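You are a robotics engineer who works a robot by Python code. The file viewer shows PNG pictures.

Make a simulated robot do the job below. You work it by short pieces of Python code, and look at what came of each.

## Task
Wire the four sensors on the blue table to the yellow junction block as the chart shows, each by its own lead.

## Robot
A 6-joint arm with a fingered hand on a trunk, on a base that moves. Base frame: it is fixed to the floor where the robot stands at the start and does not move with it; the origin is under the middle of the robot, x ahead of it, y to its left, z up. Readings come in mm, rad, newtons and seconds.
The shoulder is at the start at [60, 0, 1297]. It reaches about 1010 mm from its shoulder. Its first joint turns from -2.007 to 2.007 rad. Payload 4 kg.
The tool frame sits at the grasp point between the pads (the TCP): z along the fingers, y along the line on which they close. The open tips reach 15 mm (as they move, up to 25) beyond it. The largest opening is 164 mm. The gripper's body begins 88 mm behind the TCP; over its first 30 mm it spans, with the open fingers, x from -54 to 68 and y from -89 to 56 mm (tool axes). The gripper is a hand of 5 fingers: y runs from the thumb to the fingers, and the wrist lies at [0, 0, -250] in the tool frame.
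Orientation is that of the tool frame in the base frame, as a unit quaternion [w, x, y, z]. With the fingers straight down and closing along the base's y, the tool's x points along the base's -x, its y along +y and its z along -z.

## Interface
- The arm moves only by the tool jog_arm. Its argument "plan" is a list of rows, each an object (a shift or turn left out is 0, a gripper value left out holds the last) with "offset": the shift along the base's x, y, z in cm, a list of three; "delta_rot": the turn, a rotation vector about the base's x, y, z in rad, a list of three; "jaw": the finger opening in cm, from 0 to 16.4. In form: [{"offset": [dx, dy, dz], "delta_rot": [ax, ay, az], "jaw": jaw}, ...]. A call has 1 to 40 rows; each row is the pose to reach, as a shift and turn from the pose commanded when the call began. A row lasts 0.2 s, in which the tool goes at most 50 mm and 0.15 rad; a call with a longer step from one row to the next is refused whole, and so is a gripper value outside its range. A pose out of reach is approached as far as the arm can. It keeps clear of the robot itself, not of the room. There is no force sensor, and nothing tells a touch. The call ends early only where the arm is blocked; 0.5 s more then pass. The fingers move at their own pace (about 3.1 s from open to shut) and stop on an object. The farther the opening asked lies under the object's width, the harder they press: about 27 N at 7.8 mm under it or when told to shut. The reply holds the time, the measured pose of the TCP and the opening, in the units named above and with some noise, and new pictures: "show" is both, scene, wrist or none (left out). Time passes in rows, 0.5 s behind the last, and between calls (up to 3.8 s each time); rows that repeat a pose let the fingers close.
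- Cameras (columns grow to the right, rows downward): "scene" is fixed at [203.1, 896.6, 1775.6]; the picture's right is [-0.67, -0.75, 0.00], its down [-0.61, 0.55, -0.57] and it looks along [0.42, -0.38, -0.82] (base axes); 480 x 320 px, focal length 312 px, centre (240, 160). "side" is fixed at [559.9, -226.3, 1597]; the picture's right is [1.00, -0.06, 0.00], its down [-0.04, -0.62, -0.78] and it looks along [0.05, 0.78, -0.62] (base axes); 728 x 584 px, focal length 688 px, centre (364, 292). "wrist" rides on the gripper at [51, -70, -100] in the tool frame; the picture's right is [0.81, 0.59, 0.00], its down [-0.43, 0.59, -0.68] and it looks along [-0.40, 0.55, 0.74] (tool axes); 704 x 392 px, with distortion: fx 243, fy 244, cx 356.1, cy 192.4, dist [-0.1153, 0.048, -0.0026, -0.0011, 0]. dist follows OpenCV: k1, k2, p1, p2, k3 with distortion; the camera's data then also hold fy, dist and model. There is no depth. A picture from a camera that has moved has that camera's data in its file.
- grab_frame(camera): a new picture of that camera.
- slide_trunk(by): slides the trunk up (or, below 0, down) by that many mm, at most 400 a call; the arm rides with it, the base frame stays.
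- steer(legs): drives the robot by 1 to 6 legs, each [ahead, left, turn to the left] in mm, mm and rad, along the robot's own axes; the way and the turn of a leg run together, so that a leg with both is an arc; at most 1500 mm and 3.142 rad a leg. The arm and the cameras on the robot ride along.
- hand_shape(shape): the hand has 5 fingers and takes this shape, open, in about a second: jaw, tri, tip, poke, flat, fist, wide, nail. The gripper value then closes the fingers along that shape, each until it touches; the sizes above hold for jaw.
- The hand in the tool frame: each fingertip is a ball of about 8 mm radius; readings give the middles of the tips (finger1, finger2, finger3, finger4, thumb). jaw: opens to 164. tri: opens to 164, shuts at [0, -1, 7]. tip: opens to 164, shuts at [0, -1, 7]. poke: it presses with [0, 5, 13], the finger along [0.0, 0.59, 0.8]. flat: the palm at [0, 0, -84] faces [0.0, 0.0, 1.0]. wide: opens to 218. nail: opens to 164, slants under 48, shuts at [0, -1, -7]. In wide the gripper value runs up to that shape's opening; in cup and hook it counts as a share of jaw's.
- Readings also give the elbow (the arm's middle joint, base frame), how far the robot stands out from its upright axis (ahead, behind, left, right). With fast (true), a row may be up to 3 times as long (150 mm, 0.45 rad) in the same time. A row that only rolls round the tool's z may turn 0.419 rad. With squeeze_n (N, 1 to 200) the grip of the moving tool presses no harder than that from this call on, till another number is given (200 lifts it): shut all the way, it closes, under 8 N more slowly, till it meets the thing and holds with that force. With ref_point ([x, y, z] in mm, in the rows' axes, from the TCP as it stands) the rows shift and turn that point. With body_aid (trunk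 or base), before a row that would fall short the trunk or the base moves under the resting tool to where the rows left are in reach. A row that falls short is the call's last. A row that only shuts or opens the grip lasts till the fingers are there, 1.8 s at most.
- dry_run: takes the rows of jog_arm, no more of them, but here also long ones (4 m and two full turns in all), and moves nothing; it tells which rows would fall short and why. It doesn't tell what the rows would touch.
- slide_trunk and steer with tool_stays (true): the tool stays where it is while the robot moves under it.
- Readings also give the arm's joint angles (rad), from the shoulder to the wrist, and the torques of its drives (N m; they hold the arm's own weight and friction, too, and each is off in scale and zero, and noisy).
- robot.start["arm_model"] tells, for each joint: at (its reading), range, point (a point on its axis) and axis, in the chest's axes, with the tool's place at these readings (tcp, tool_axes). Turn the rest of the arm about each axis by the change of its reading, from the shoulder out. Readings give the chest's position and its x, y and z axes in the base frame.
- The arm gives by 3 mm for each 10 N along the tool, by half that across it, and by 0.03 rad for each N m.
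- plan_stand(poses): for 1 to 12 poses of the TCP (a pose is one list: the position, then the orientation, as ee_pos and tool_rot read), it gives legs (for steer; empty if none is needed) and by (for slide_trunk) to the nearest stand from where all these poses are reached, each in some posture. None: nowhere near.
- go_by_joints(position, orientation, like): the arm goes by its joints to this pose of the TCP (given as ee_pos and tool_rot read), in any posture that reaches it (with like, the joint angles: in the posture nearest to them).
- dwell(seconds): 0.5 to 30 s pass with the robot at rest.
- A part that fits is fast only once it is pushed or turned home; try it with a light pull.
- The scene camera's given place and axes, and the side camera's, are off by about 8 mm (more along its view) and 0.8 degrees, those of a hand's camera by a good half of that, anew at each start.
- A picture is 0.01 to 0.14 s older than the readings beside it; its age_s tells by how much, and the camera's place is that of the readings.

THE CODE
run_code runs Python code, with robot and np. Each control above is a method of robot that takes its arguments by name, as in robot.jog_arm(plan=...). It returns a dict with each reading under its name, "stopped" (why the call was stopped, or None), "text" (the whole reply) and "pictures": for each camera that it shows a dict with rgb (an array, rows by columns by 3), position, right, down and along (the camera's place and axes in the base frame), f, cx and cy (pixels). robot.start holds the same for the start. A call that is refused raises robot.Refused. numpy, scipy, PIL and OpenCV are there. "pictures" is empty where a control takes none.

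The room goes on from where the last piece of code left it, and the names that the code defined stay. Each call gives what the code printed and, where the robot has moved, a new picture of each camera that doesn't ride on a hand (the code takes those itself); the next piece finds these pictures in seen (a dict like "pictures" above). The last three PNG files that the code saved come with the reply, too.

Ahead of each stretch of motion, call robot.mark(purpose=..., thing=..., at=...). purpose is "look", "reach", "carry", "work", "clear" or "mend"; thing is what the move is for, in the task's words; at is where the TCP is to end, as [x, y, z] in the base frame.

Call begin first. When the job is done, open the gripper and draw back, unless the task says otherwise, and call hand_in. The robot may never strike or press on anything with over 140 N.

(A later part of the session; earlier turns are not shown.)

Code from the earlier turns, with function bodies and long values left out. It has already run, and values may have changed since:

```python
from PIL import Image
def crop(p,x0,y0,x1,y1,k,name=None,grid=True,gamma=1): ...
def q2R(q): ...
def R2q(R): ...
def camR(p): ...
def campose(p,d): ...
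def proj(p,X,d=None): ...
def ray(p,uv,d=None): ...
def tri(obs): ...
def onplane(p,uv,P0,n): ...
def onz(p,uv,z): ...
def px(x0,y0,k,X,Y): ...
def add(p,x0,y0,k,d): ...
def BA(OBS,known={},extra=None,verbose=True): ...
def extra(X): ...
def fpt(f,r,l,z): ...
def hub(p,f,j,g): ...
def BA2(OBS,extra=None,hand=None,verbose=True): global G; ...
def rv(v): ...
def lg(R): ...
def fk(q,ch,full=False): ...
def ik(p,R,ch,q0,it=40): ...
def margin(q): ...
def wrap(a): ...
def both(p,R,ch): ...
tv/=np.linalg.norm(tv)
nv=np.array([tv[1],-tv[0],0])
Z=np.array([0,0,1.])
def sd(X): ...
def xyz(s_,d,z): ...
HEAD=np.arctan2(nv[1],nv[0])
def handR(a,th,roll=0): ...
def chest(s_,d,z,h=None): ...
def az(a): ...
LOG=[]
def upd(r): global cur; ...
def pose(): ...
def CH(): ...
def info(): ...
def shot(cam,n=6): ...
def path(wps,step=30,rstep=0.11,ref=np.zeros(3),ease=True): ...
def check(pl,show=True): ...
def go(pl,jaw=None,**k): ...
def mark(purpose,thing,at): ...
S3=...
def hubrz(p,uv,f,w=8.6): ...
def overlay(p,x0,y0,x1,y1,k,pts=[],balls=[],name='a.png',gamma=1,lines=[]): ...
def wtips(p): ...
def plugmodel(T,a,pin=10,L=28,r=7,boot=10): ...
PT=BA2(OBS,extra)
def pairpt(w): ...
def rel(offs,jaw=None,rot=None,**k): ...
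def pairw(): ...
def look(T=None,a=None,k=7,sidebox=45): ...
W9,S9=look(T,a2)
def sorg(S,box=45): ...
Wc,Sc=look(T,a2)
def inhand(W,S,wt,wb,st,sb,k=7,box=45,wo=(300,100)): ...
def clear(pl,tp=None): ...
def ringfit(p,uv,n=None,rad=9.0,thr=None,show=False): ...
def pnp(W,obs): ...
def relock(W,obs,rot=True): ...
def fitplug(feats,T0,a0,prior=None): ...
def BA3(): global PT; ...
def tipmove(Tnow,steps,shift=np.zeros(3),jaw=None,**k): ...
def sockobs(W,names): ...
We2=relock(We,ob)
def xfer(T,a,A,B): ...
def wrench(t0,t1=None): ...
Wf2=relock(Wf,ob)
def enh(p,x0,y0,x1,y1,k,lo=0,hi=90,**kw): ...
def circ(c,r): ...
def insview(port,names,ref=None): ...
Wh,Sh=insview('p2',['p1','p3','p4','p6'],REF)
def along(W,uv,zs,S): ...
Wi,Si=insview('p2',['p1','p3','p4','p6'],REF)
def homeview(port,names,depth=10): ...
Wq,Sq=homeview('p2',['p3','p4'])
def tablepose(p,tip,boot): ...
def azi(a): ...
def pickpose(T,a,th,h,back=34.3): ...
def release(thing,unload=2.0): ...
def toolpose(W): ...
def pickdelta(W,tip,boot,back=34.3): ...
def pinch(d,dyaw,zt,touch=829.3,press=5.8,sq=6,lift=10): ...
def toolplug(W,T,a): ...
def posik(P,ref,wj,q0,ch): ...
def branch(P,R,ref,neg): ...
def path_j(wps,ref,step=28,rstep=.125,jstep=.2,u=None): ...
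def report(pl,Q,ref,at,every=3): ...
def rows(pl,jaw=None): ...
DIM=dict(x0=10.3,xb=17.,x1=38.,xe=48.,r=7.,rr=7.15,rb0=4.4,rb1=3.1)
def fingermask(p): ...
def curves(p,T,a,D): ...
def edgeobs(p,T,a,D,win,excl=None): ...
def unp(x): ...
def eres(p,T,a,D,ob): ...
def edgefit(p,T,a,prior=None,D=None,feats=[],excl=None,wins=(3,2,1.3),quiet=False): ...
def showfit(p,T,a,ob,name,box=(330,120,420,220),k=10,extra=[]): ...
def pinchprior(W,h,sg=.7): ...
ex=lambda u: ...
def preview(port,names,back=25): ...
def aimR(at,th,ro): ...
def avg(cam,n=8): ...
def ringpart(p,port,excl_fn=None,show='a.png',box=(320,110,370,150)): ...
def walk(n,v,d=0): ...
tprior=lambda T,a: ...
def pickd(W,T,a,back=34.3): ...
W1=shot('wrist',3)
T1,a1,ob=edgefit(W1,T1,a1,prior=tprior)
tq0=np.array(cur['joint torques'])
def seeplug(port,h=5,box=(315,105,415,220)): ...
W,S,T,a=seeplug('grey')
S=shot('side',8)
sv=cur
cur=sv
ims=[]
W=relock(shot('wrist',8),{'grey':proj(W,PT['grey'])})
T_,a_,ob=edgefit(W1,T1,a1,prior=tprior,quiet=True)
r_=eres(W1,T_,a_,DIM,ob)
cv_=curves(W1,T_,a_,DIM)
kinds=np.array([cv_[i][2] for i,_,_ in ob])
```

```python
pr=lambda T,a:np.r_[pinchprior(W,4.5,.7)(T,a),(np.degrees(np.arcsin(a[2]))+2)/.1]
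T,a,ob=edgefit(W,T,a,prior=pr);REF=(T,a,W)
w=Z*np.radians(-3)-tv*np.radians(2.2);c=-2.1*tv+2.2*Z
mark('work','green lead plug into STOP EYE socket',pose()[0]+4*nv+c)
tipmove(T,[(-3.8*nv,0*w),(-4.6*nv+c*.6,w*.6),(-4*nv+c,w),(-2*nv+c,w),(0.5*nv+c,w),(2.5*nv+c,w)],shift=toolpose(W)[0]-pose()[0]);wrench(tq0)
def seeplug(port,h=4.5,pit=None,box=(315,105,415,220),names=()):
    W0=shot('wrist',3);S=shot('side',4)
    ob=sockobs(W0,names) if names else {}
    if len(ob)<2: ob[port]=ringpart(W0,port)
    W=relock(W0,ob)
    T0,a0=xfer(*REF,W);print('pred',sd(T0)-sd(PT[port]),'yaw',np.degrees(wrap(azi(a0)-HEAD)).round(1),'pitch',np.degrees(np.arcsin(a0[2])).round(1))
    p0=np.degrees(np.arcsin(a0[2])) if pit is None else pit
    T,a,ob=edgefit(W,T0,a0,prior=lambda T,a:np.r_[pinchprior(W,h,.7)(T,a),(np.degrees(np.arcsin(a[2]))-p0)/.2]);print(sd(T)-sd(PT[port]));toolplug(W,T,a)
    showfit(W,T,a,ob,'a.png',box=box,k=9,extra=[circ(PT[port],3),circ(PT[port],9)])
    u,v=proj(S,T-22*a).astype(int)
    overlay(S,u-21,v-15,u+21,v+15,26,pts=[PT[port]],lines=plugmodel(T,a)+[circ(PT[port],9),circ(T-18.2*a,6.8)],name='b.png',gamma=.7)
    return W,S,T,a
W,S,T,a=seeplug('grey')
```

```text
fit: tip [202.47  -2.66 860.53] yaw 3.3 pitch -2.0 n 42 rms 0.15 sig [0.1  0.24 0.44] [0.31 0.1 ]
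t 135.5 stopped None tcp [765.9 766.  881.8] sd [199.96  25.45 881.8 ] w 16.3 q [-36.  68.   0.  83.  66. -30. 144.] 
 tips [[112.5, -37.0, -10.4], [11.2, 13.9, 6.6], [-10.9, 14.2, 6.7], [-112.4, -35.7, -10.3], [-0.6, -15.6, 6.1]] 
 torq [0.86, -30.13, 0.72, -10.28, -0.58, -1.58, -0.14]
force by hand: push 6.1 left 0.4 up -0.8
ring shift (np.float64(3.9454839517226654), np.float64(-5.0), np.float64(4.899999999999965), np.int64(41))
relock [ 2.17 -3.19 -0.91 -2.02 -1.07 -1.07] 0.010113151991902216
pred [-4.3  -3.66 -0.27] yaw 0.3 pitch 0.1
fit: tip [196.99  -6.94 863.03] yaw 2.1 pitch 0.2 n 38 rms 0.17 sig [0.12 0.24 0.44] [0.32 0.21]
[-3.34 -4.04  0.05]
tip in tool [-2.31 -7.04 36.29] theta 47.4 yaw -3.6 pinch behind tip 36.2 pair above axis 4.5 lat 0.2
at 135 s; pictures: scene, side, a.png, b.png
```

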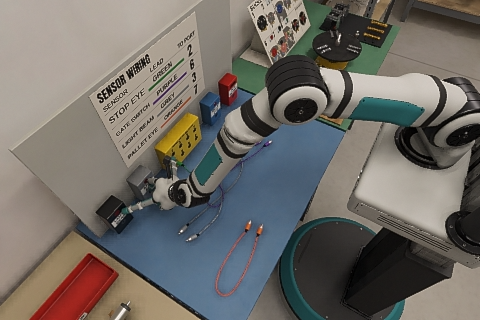

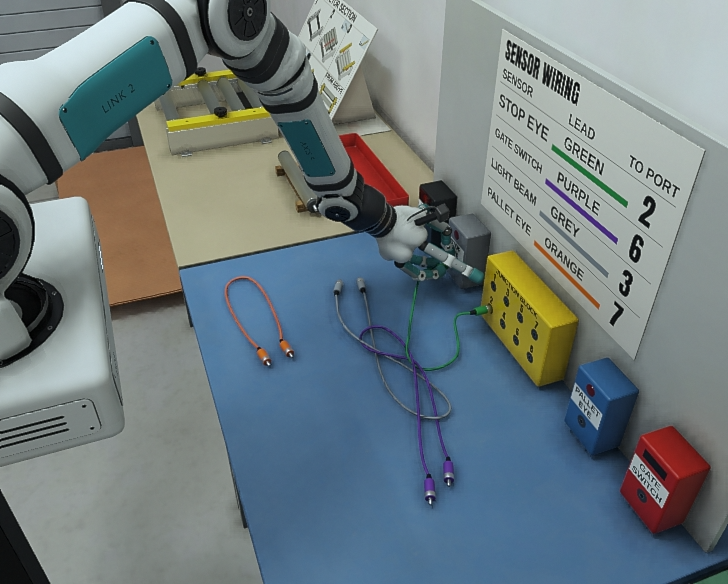

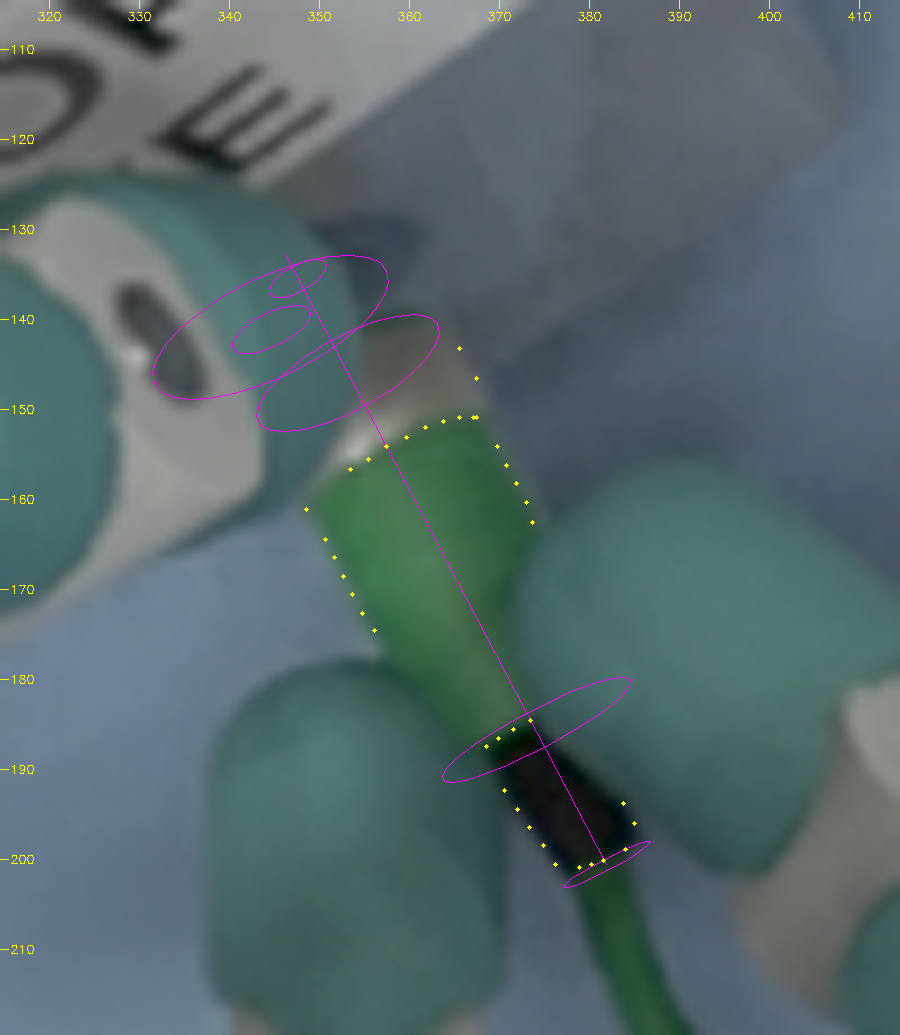

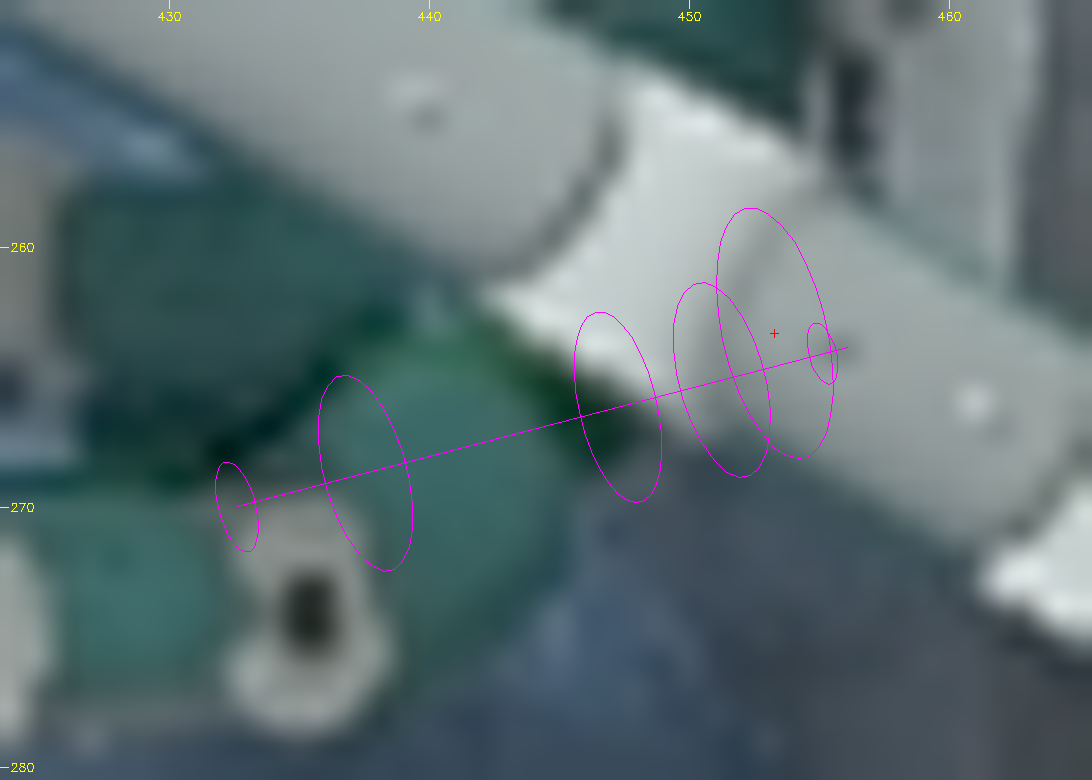

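```python
W0=shot('wrist',3);print(proj(W0,PT['grey']))
W=relock(W0,{'grey':np.array([348.5,136.3])})
T0,a0=xfer(*REF,W);print(sd(T0)-sd(PT['grey']))
T,a,ob=edgefit(W,T0,a0,prior=lambda T,a:np.r_[pinchprior(W,4.5,.7)(T,a),(np.degrees(np.arcsin(a[2])))/.2]);print(sd(T)-sd(PT['grey']))
showfit(W,T,a,ob,'a.png',box=(325,115,395,175),k=14,extra=[circ(PT['grey'],3),circ(PT['grey'],9)])
print('pair',sd(pairw())-sd(PT['grey']),'f4',sd(pose()[0]+pose()[1]@W['tips'][3]),'thumb',sd(pose()[0]+pose()[1]@W['tips'][4]))
```

```text
[349.62 136.21]
relock [-0.05 -0.57 -0.29 -0.39  0.07 -0.08] 0.0022452722780030854
[-0.83 -2.17  0.42]
fit: tip [200.4   -5.41 863.71] yaw 2.1 pitch 0.0 n 39 rms 0.16 sig [0.12 0.23 0.44] [0.32 0.2 ]
[ 0.07 -2.51  0.72]
pair [-0.39 32.91  3.95] f4 [311.83   5.75 915.13] thumb [200.12  10.42 889.22]
at 135 s; pictures: a.png
```

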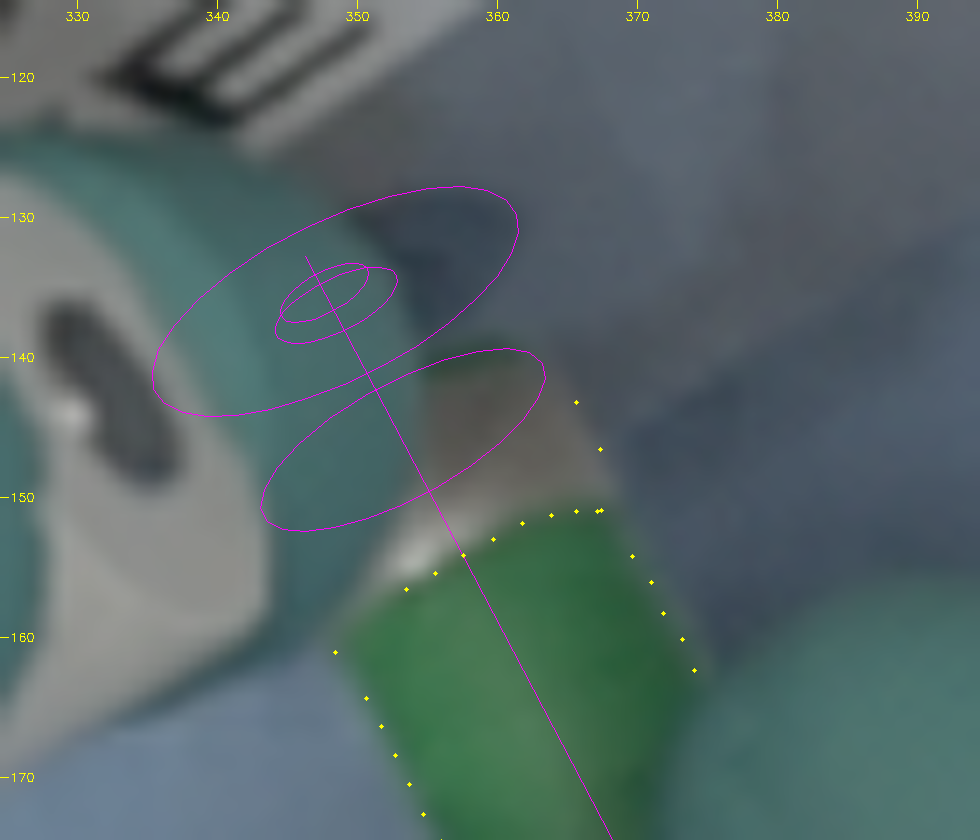

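```python
REF=(T,a,W);w=Z*np.radians(2.0)
mark('work','green lead plug into STOP EYE socket',pose()[0]+5*nv)
tipmove(pairw(),[(1.0*nv+.6*tv+.3*Z,w*.6),(2.5*nv+.8*tv+.6*Z,w),(4*nv+.8*tv+.8*Z,w),(5*nv+.8*tv+1*Z,w)]);wrench(tq0)
print('pair',sd(pairw())-sd(PT['grey']))
W0=shot('wrist',3);S=shot('side',4)
T0,a0=xfer(*REF,W0);T,a,ob=edgefit(W0,T0,a0,prior=lambda T,a:np.r_[pinchprior(W0,4.5,.7)(T,a),(np.degrees(np.arcsin(a[2])))/.2]);print(sd(T)-sd(PT['grey']))
showfit(W0,T,a,ob,'a.png',box=(325,115,415,215),k=10,extra=[circ(PT['grey'],3),circ(PT['grey'],9)])
overlay(S,425,250,467,280,26,lines=plugmodel(T,a)+[circ(T-18.2*a,6.8)],name='b.png',gamma=.7);
```

```text
t 136.7 stopped None tcp [767.2 767.  881.2] sd [200.53  23.92 881.2 ] w 16.6 q [-35.  68.   0.  84.  63. -28. 146.] 
 tips [[112.5, -37.0, -10.4], [11.5, 13.8, 8.3], [-10.9, 14.2, 6.7], [-112.4, -35.7, -10.3], [-0.6, -15.6, 6.1]] 
 torq [2.47, -32.3, 0.63, -11.86, -0.87, -2.31, -0.06]
force by hand: push 10.8 left 0.7 up -0.9
pair [-0.04 30.79  2.84]
fit: tip [200.55  -6.29 863.25] yaw 0.8 pitch 0.1 n 40 rms 0.21 sig [0.12 0.27 0.51] [0.33 0.22]
[ 0.21 -3.39  0.27]
at 137 s; pictures: scene, side, a.png, b.png
```

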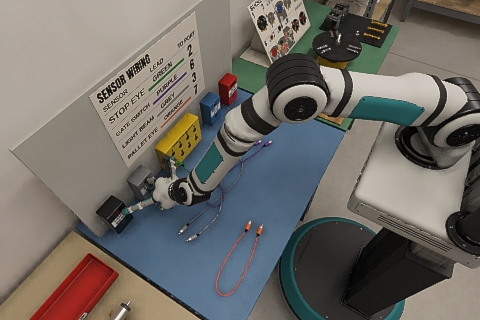

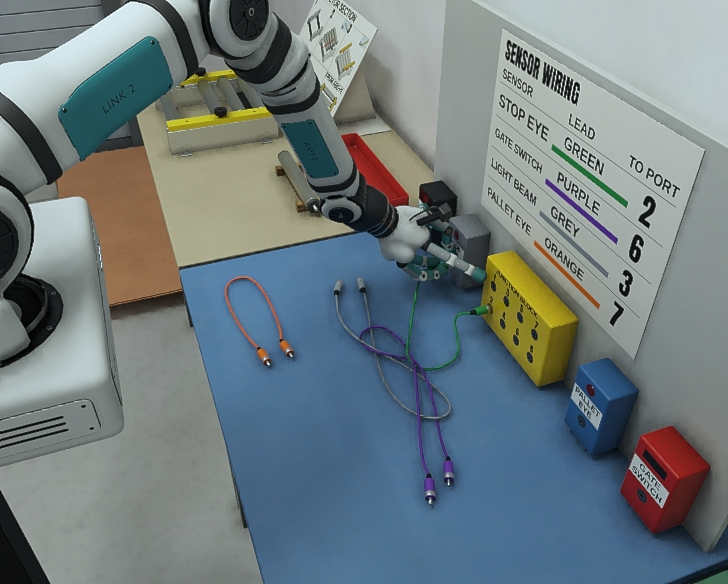

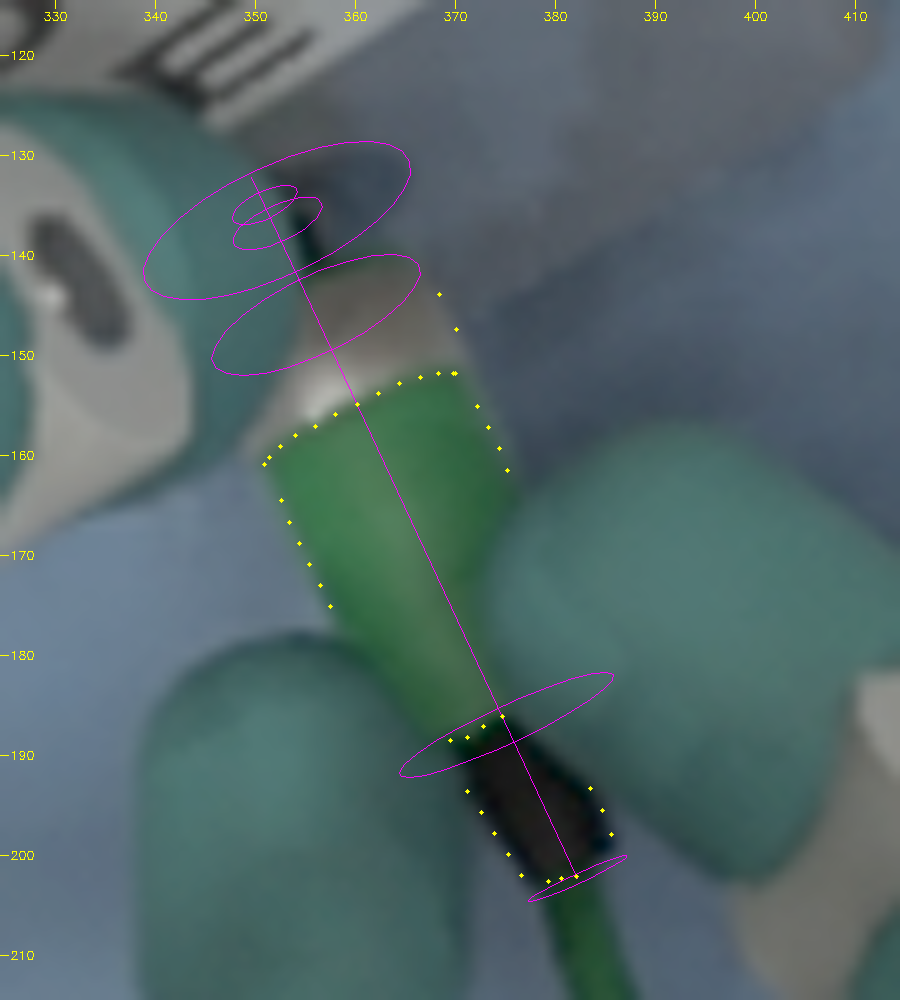

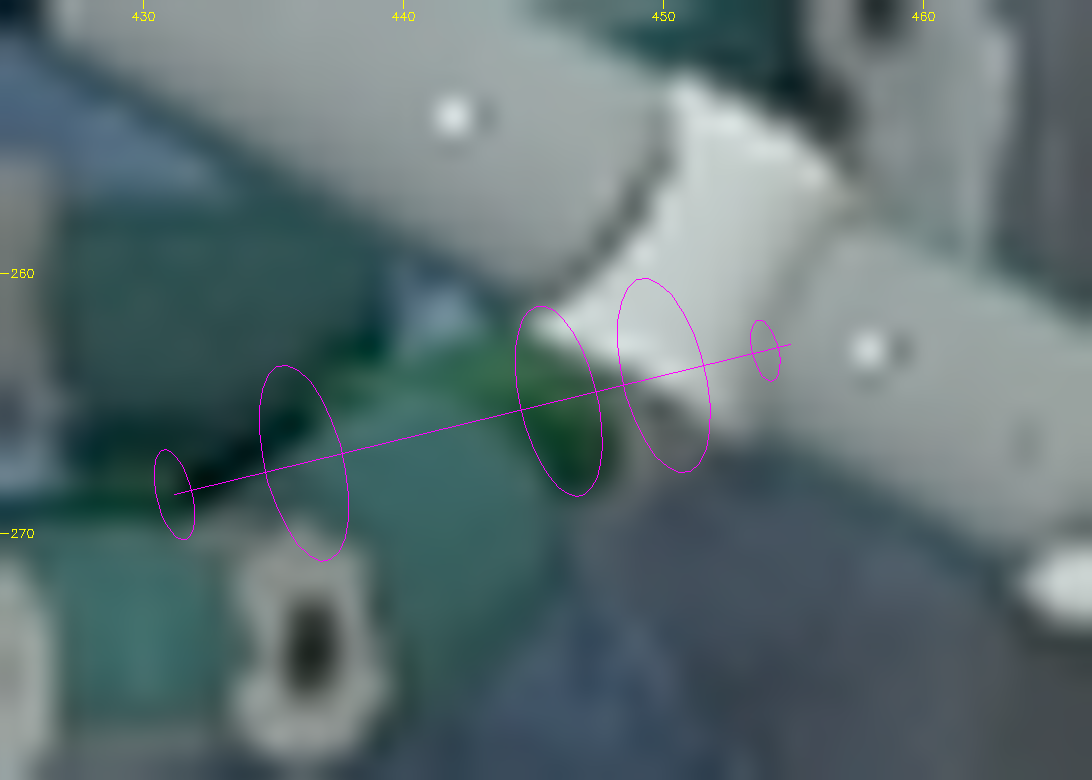

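```python
REF=(T,a,W0)
rel([.5*nv+1.0*Z,1.8*nv+1.6*Z,3.2*nv+1.9*Z,4.3*nv+2.1*Z]);wrench(tq0)
print('pair',sd(pairw())-sd(PT['grey']))
W0=shot('wrist',3);S=shot('side',4)
T0,a0=xfer(*REF,W0);T,a,ob=edgefit(W0,T0,a0,prior=lambda T,a:np.r_[pinchprior(W0,4.5,.7)(T,a),(np.degrees(np.arcsin(a[2])))/.2]);print(sd(T)-sd(PT['grey']))
showfit(W0,T,a,ob,'a.png',box=(325,115,415,215),k=10,extra=[circ(PT['grey'],3),circ(PT['grey'],9)])
overlay(S,425,250,467,280,26,lines=plugmodel(T,a)+[circ(T-18.2*a,6.8)],name='b.png',gamma=.7);
```

```text
t 138.1 stopped None tcp [770.3 767.8 883.3] sd [200.4   20.72 883.3 ] w 16.4 q [-35.  69.   0.  83.  64. -28. 144.] 
 tips [[113.0, -35.8, -11.1], [11.5, 13.8, 8.3], [-10.9, 14.2, 6.7], [-112.7, -36.0, -11.6], [-0.3, -15.5, 6.1]] 
 torq [3.52, -33.43, 0.69, -13.66, -1.28, -2.77, -0.11]
force by hand: push 16.1 left 1.6 up -1.9
pair [-0.26 27.51  4.92]
fit: tip [201.61 -10.29 864.03] yaw -0.8 pitch 0.0 n 40 rms 0.14 sig [0.11 0.24 0.46] [0.3 0.2]
[ 1.28 -7.39  1.04]
at 138 s; pictures: scene, side, a.png, b.png
```

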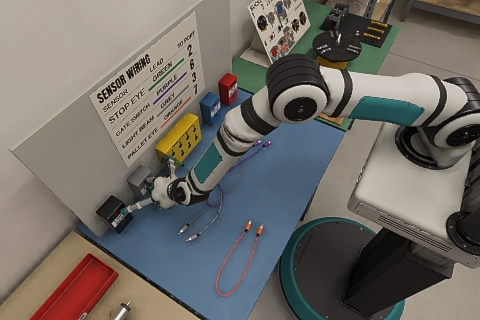

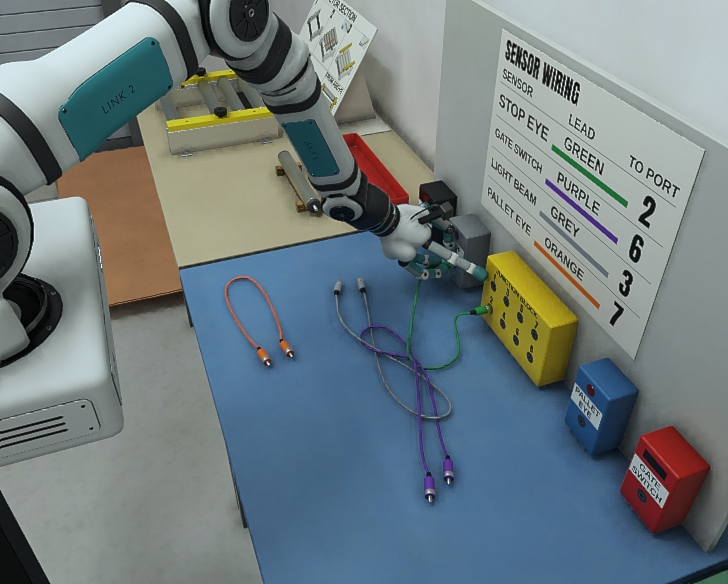

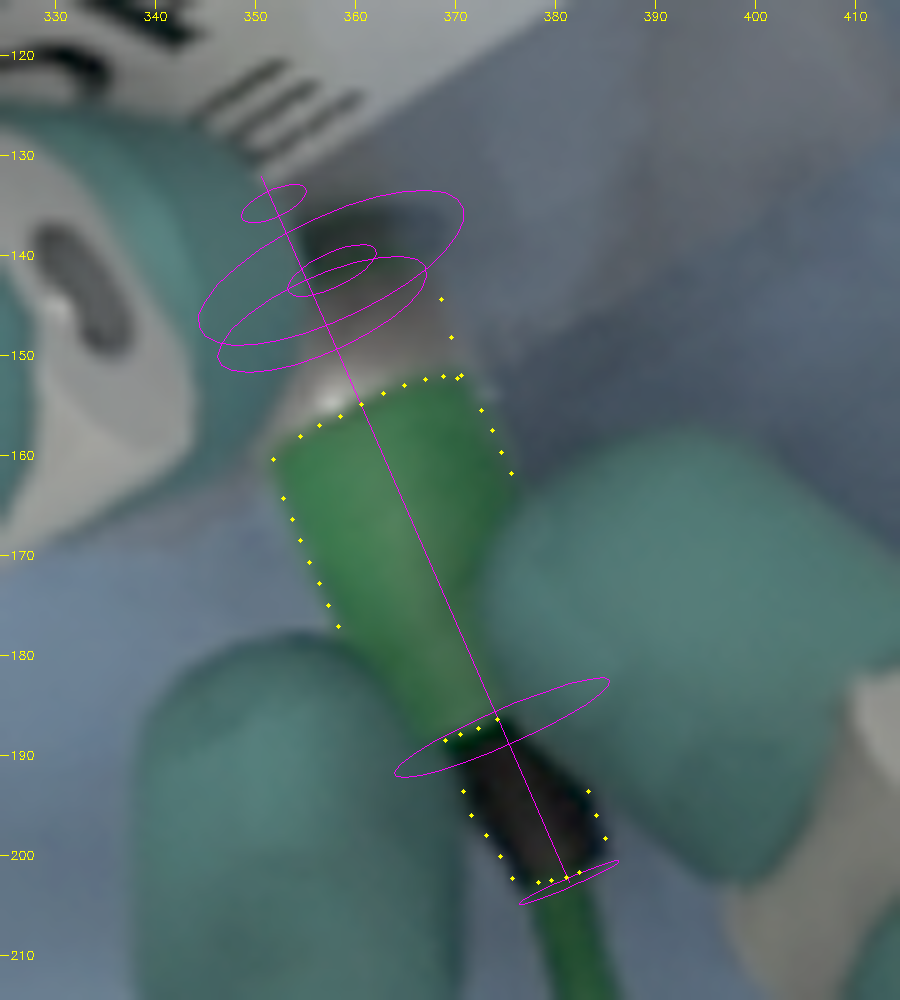

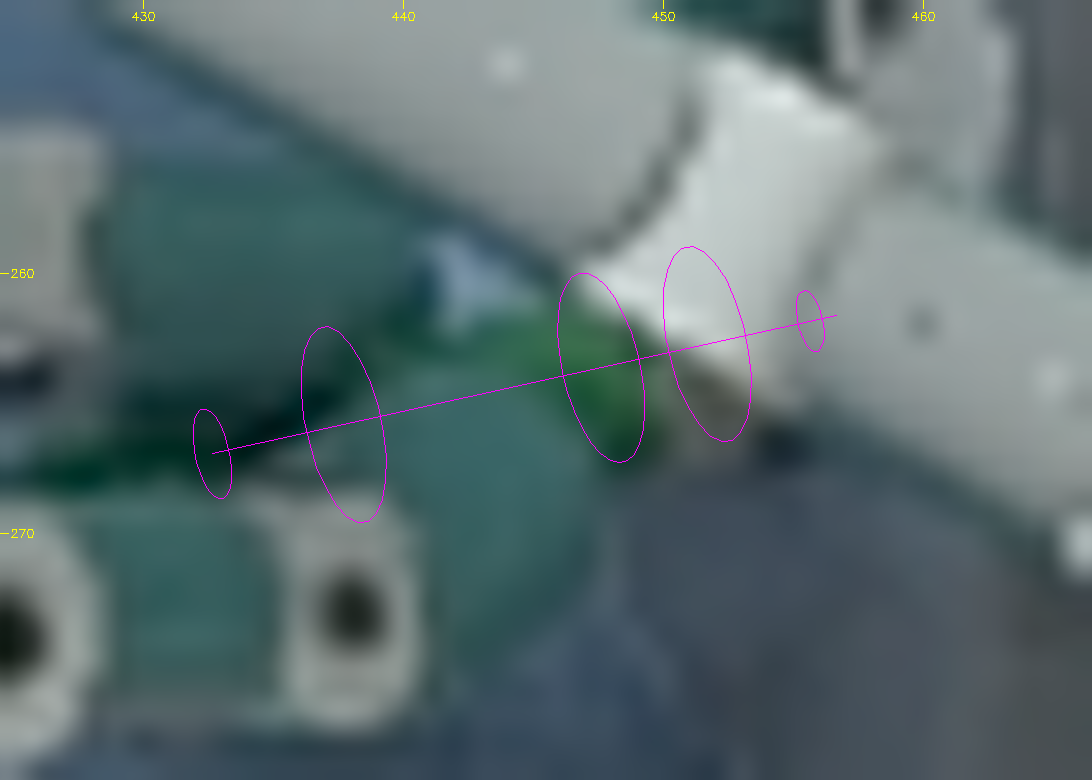

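```python
REF=(T,a,W0)
rel([1.5*nv+.2*Z,3.2*nv+.5*Z,4.8*nv+.8*Z]);wrench(tq0)
print('pair',sd(pairw())-sd(PT['grey']))
def seehome(port,h=4.5):
    W0=shot('wrist',3);S=shot('side',4)
    T0,a0=xfer(*REF,W0);T,a,ob=edgefit(W0,T0,a0,prior=lambda T,a:np.r_[pinchprior(W0,h,.7)(T,a),(np.degrees(np.arcsin(a[2])))/.2]);print(sd(T)-sd(PT[port]));toolplug(W0,T,a)
    showfit(W0,T,a,ob,'a.png',box=(325,115,415,215),k=10,extra=[circ(PT[port],9)])
    u,v=proj(S,PT[port]-12*nv).astype(int);H=PT[port]+10*nv
    overlay(S,u-21,v-15,u+21,v+15,26,lines=plugmodel(H,nv)+[circ(H-18.2*nv,6.8)],name='b.png',gamma=.7)
    return W0,S,T,a
W0,S,T,a=seehome('grey')
```

```text
t 139.2 stopped None tcp [770.1 768.3 884.1] sd [200.93  20.76 884.1 ] w 16.0 q [-35.  69.   0.  83.  65. -29. 144.] 
 tips [[112.4, -35.1, -10.2], [11.5, 13.8, 8.3], [-10.9, 14.2, 6.7], [-114.0, -36.2, -12.6], [-0.3, -15.5, 6.1]] 
 torq [4.11, -36.83, 0.87, -17.7, -1.77, -3.39, -0.3]
force by hand: push 21.5 left 3.4 up -0.5
pair [ 0.18 27.51  5.71]
fit: tip [200.38 -10.74 864.68] yaw -0.3 pitch 0.0 n 38 rms 0.15 sig [0.11 0.22 0.46] [0.28 0.2 ]
[ 0.05 -7.84  1.7 ]
tip in tool [-0.25 -5.99 36.42] theta 47.8 yaw 0.0 pinch behind tip 34.9 pair above axis 4.6 lat 0.6
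at 139 s; pictures: scene, side, a.png, b.png
```

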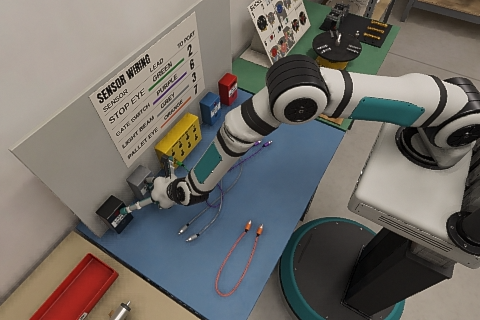

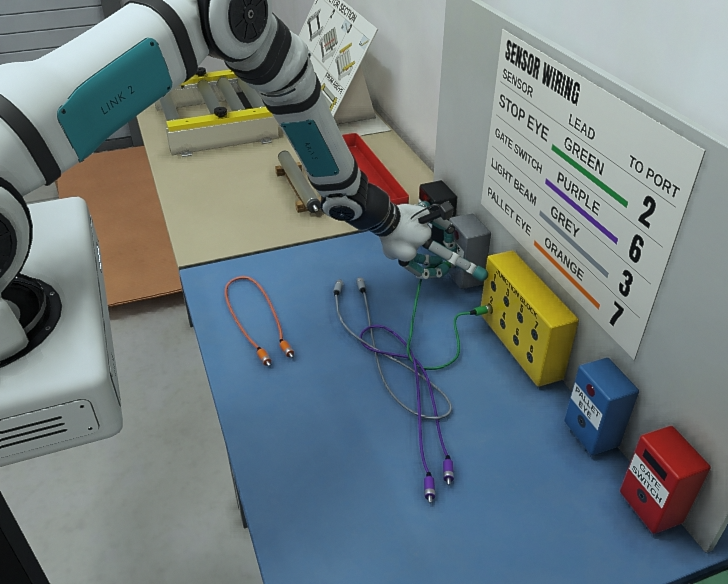

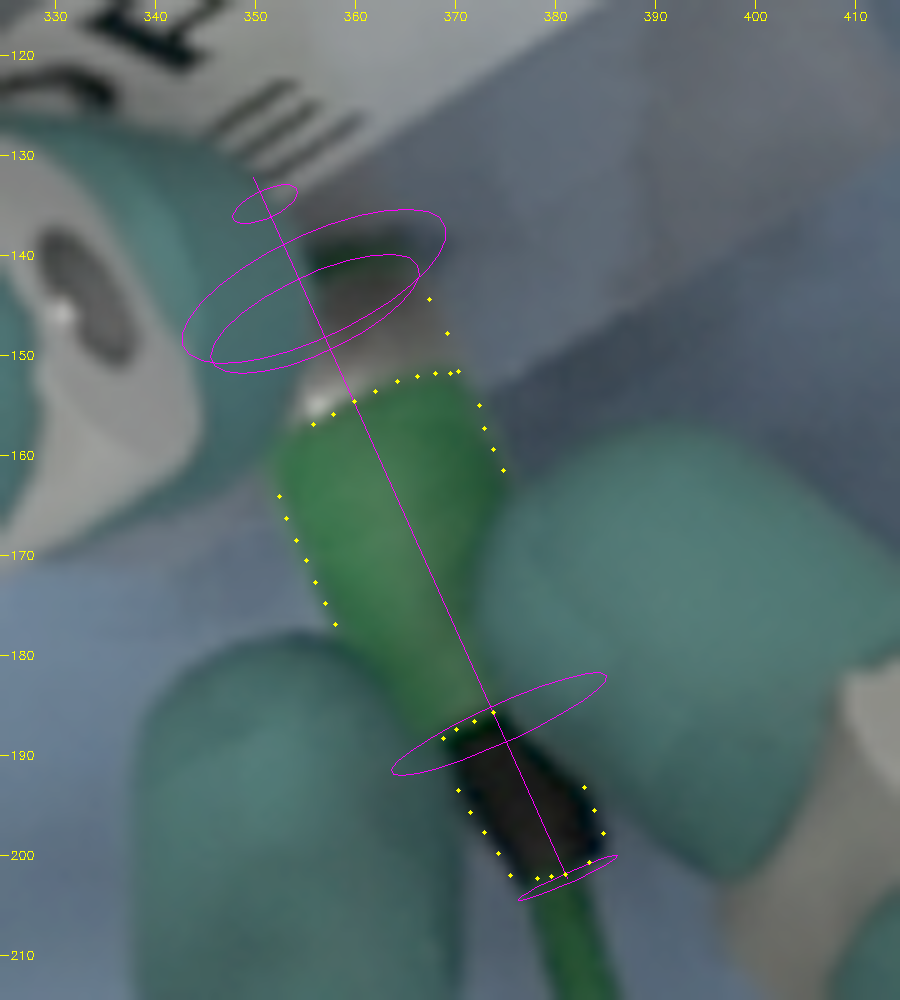

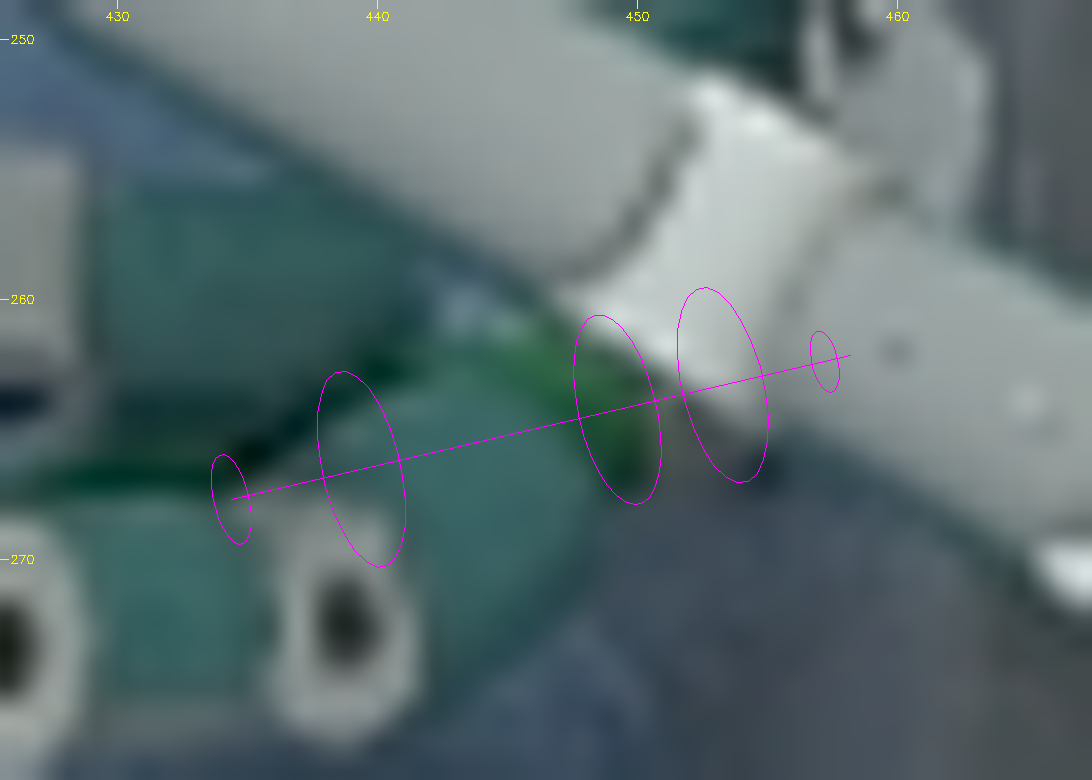

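```python
REF=(T,a,W0);Sprev=S
rel([1.4*nv,2.8*nv+.1*Z,4*nv+.2*Z]);wrench(tq0)
print('pair',sd(pairw())-sd(PT['grey']))
W0,S,T,a=seehome('grey')
```

```text
t 140.3 stopped None tcp [770.1 768.1 884.1] sd [200.74  20.82 884.1 ] w 15.8 q [-35.  69.   0.  82.  65. -29. 144.] 
 tips [[111.6, -36.0, -11.1], [11.5, 13.8, 8.3], [-10.9, 14.2, 6.7], [-113.7, -35.8, -12.1], [-0.3, -15.5, 6.1]] 
 torq [6.16, -40.16, 0.93, -21.39, -2.36, -4.1, -0.41]
force by hand: push 30.5 left 5.2 up -1.9
pair [ 0.06 27.51  5.69]
fit: tip [200.42 -12.12 863.42] yaw -0.4 pitch 0.0 n 37 rms 0.13 sig [0.12 0.26 0.52] [0.32 0.2 ]
[ 0.09 -9.22  0.44]
tip in tool [-0.59 -5.84 37.05] theta 48.0 yaw -0.1 pinch behind tip 35.2 pair above axis 5.0 lat 0.9
at 140 s; pictures: scene, side, a.png, b.png
```

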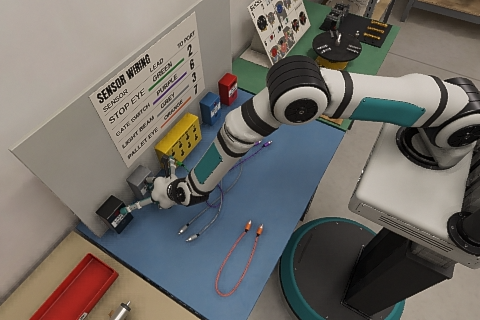

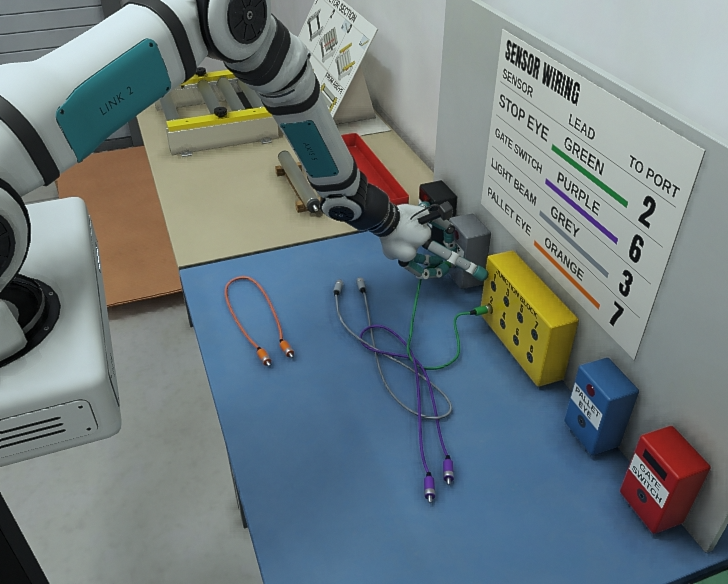

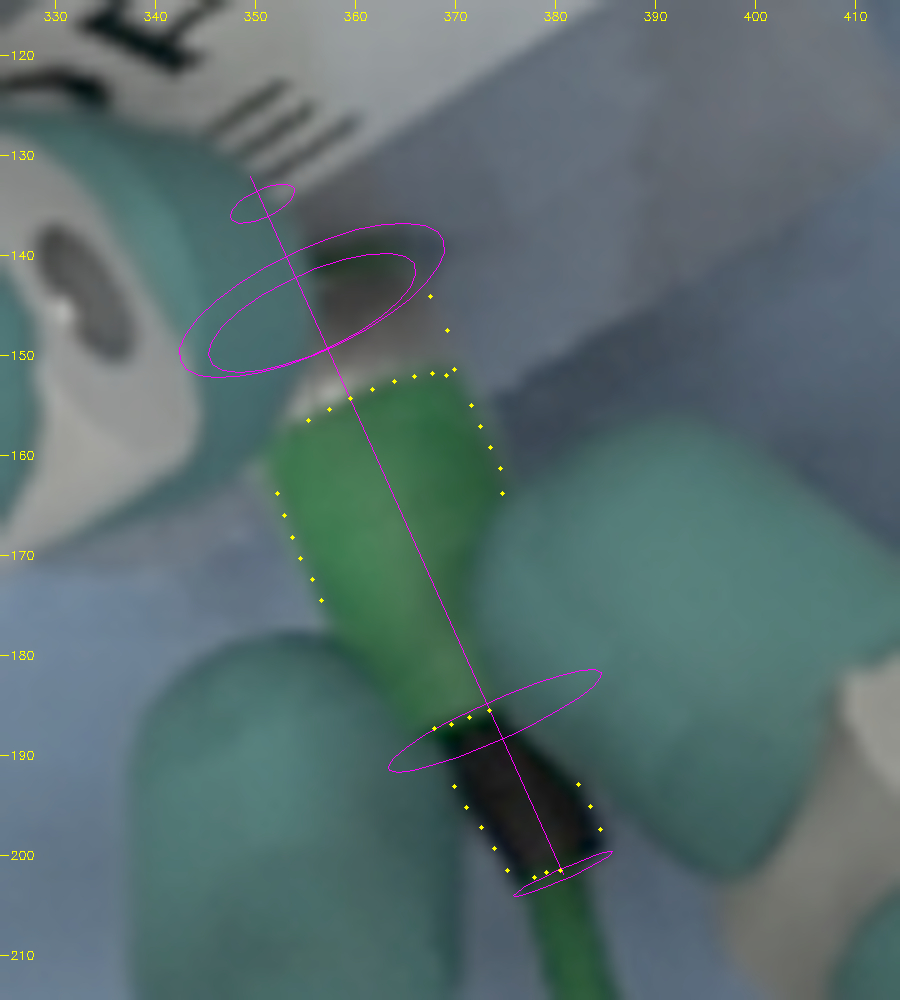

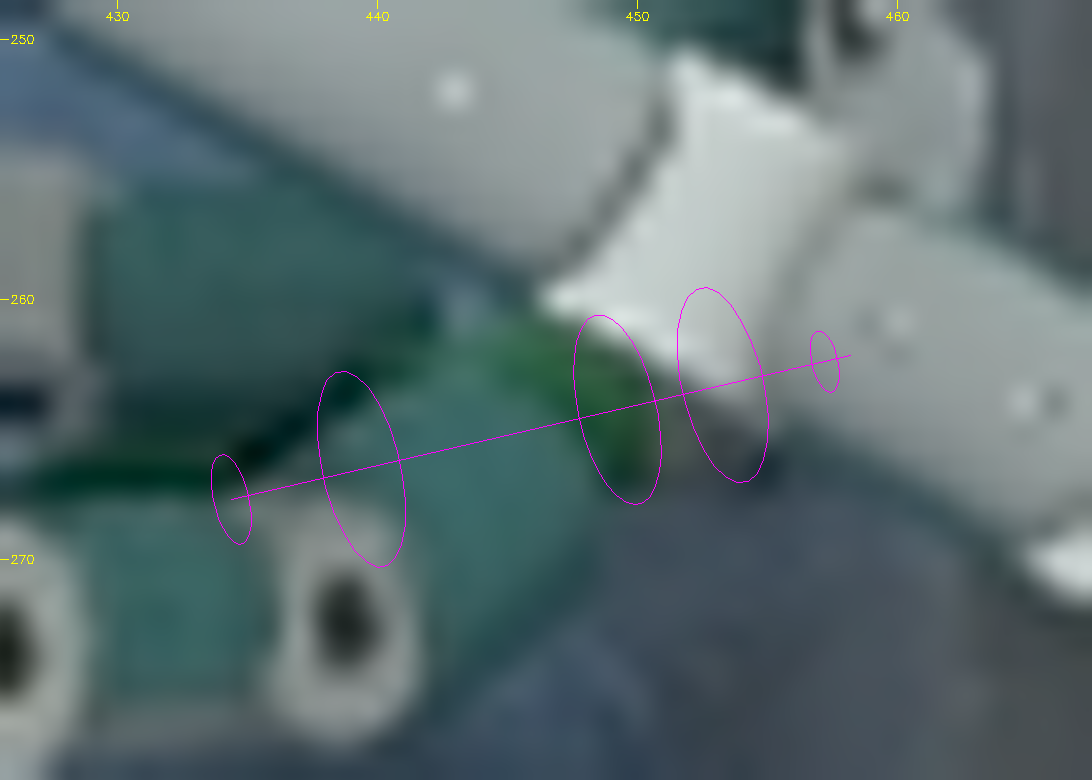

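```python
S=shot('side',10);ims=[]
for port in ('p2','grey'):
    u,v=proj(S,PT[port]-12*nv).astype(int);H=PT[port]+10*nv
    ims.append(np.vstack([overlay(S,u-17,v-9,u+13,v+9,30,lines=plugmodel(H,nv)+[circ(H-18.2*nv,6.8),circ(PT[port],9)],name=None,gamma=.7),crop(S,u-17,v-9,u+13,v+9,30,gamma=.7)]))
Image.fromarray(np.hstack(ims)).save('a.png')
V=relock(Wq,sockobs(Wq,['p1','p3','p4','p6']));overlay(V,330,120,420,215,9,lines=plugmodel(PT['p2']+10*nv,nv)+[circ(PT['p2'],9)],name='b.png',gamma=.6)
crop(shot('wrist',8),335,120,395,175,16,name='c.png',gamma=.5);
```

```text
p1 [292.62  95.99] 9.13 0.05 | p3 [373.1  31.5] 9.14 0.04 | p4 [417.55 104.95] 9.06 0.05 | p6 [496.08  56.94] 8.6 0.15 | 
relock [ 0.26  0.14  0.04 -0.75  1.5  -0.31] 0.03487040412061049
at 140 s; pictures: a.png, b.png, c.png
```

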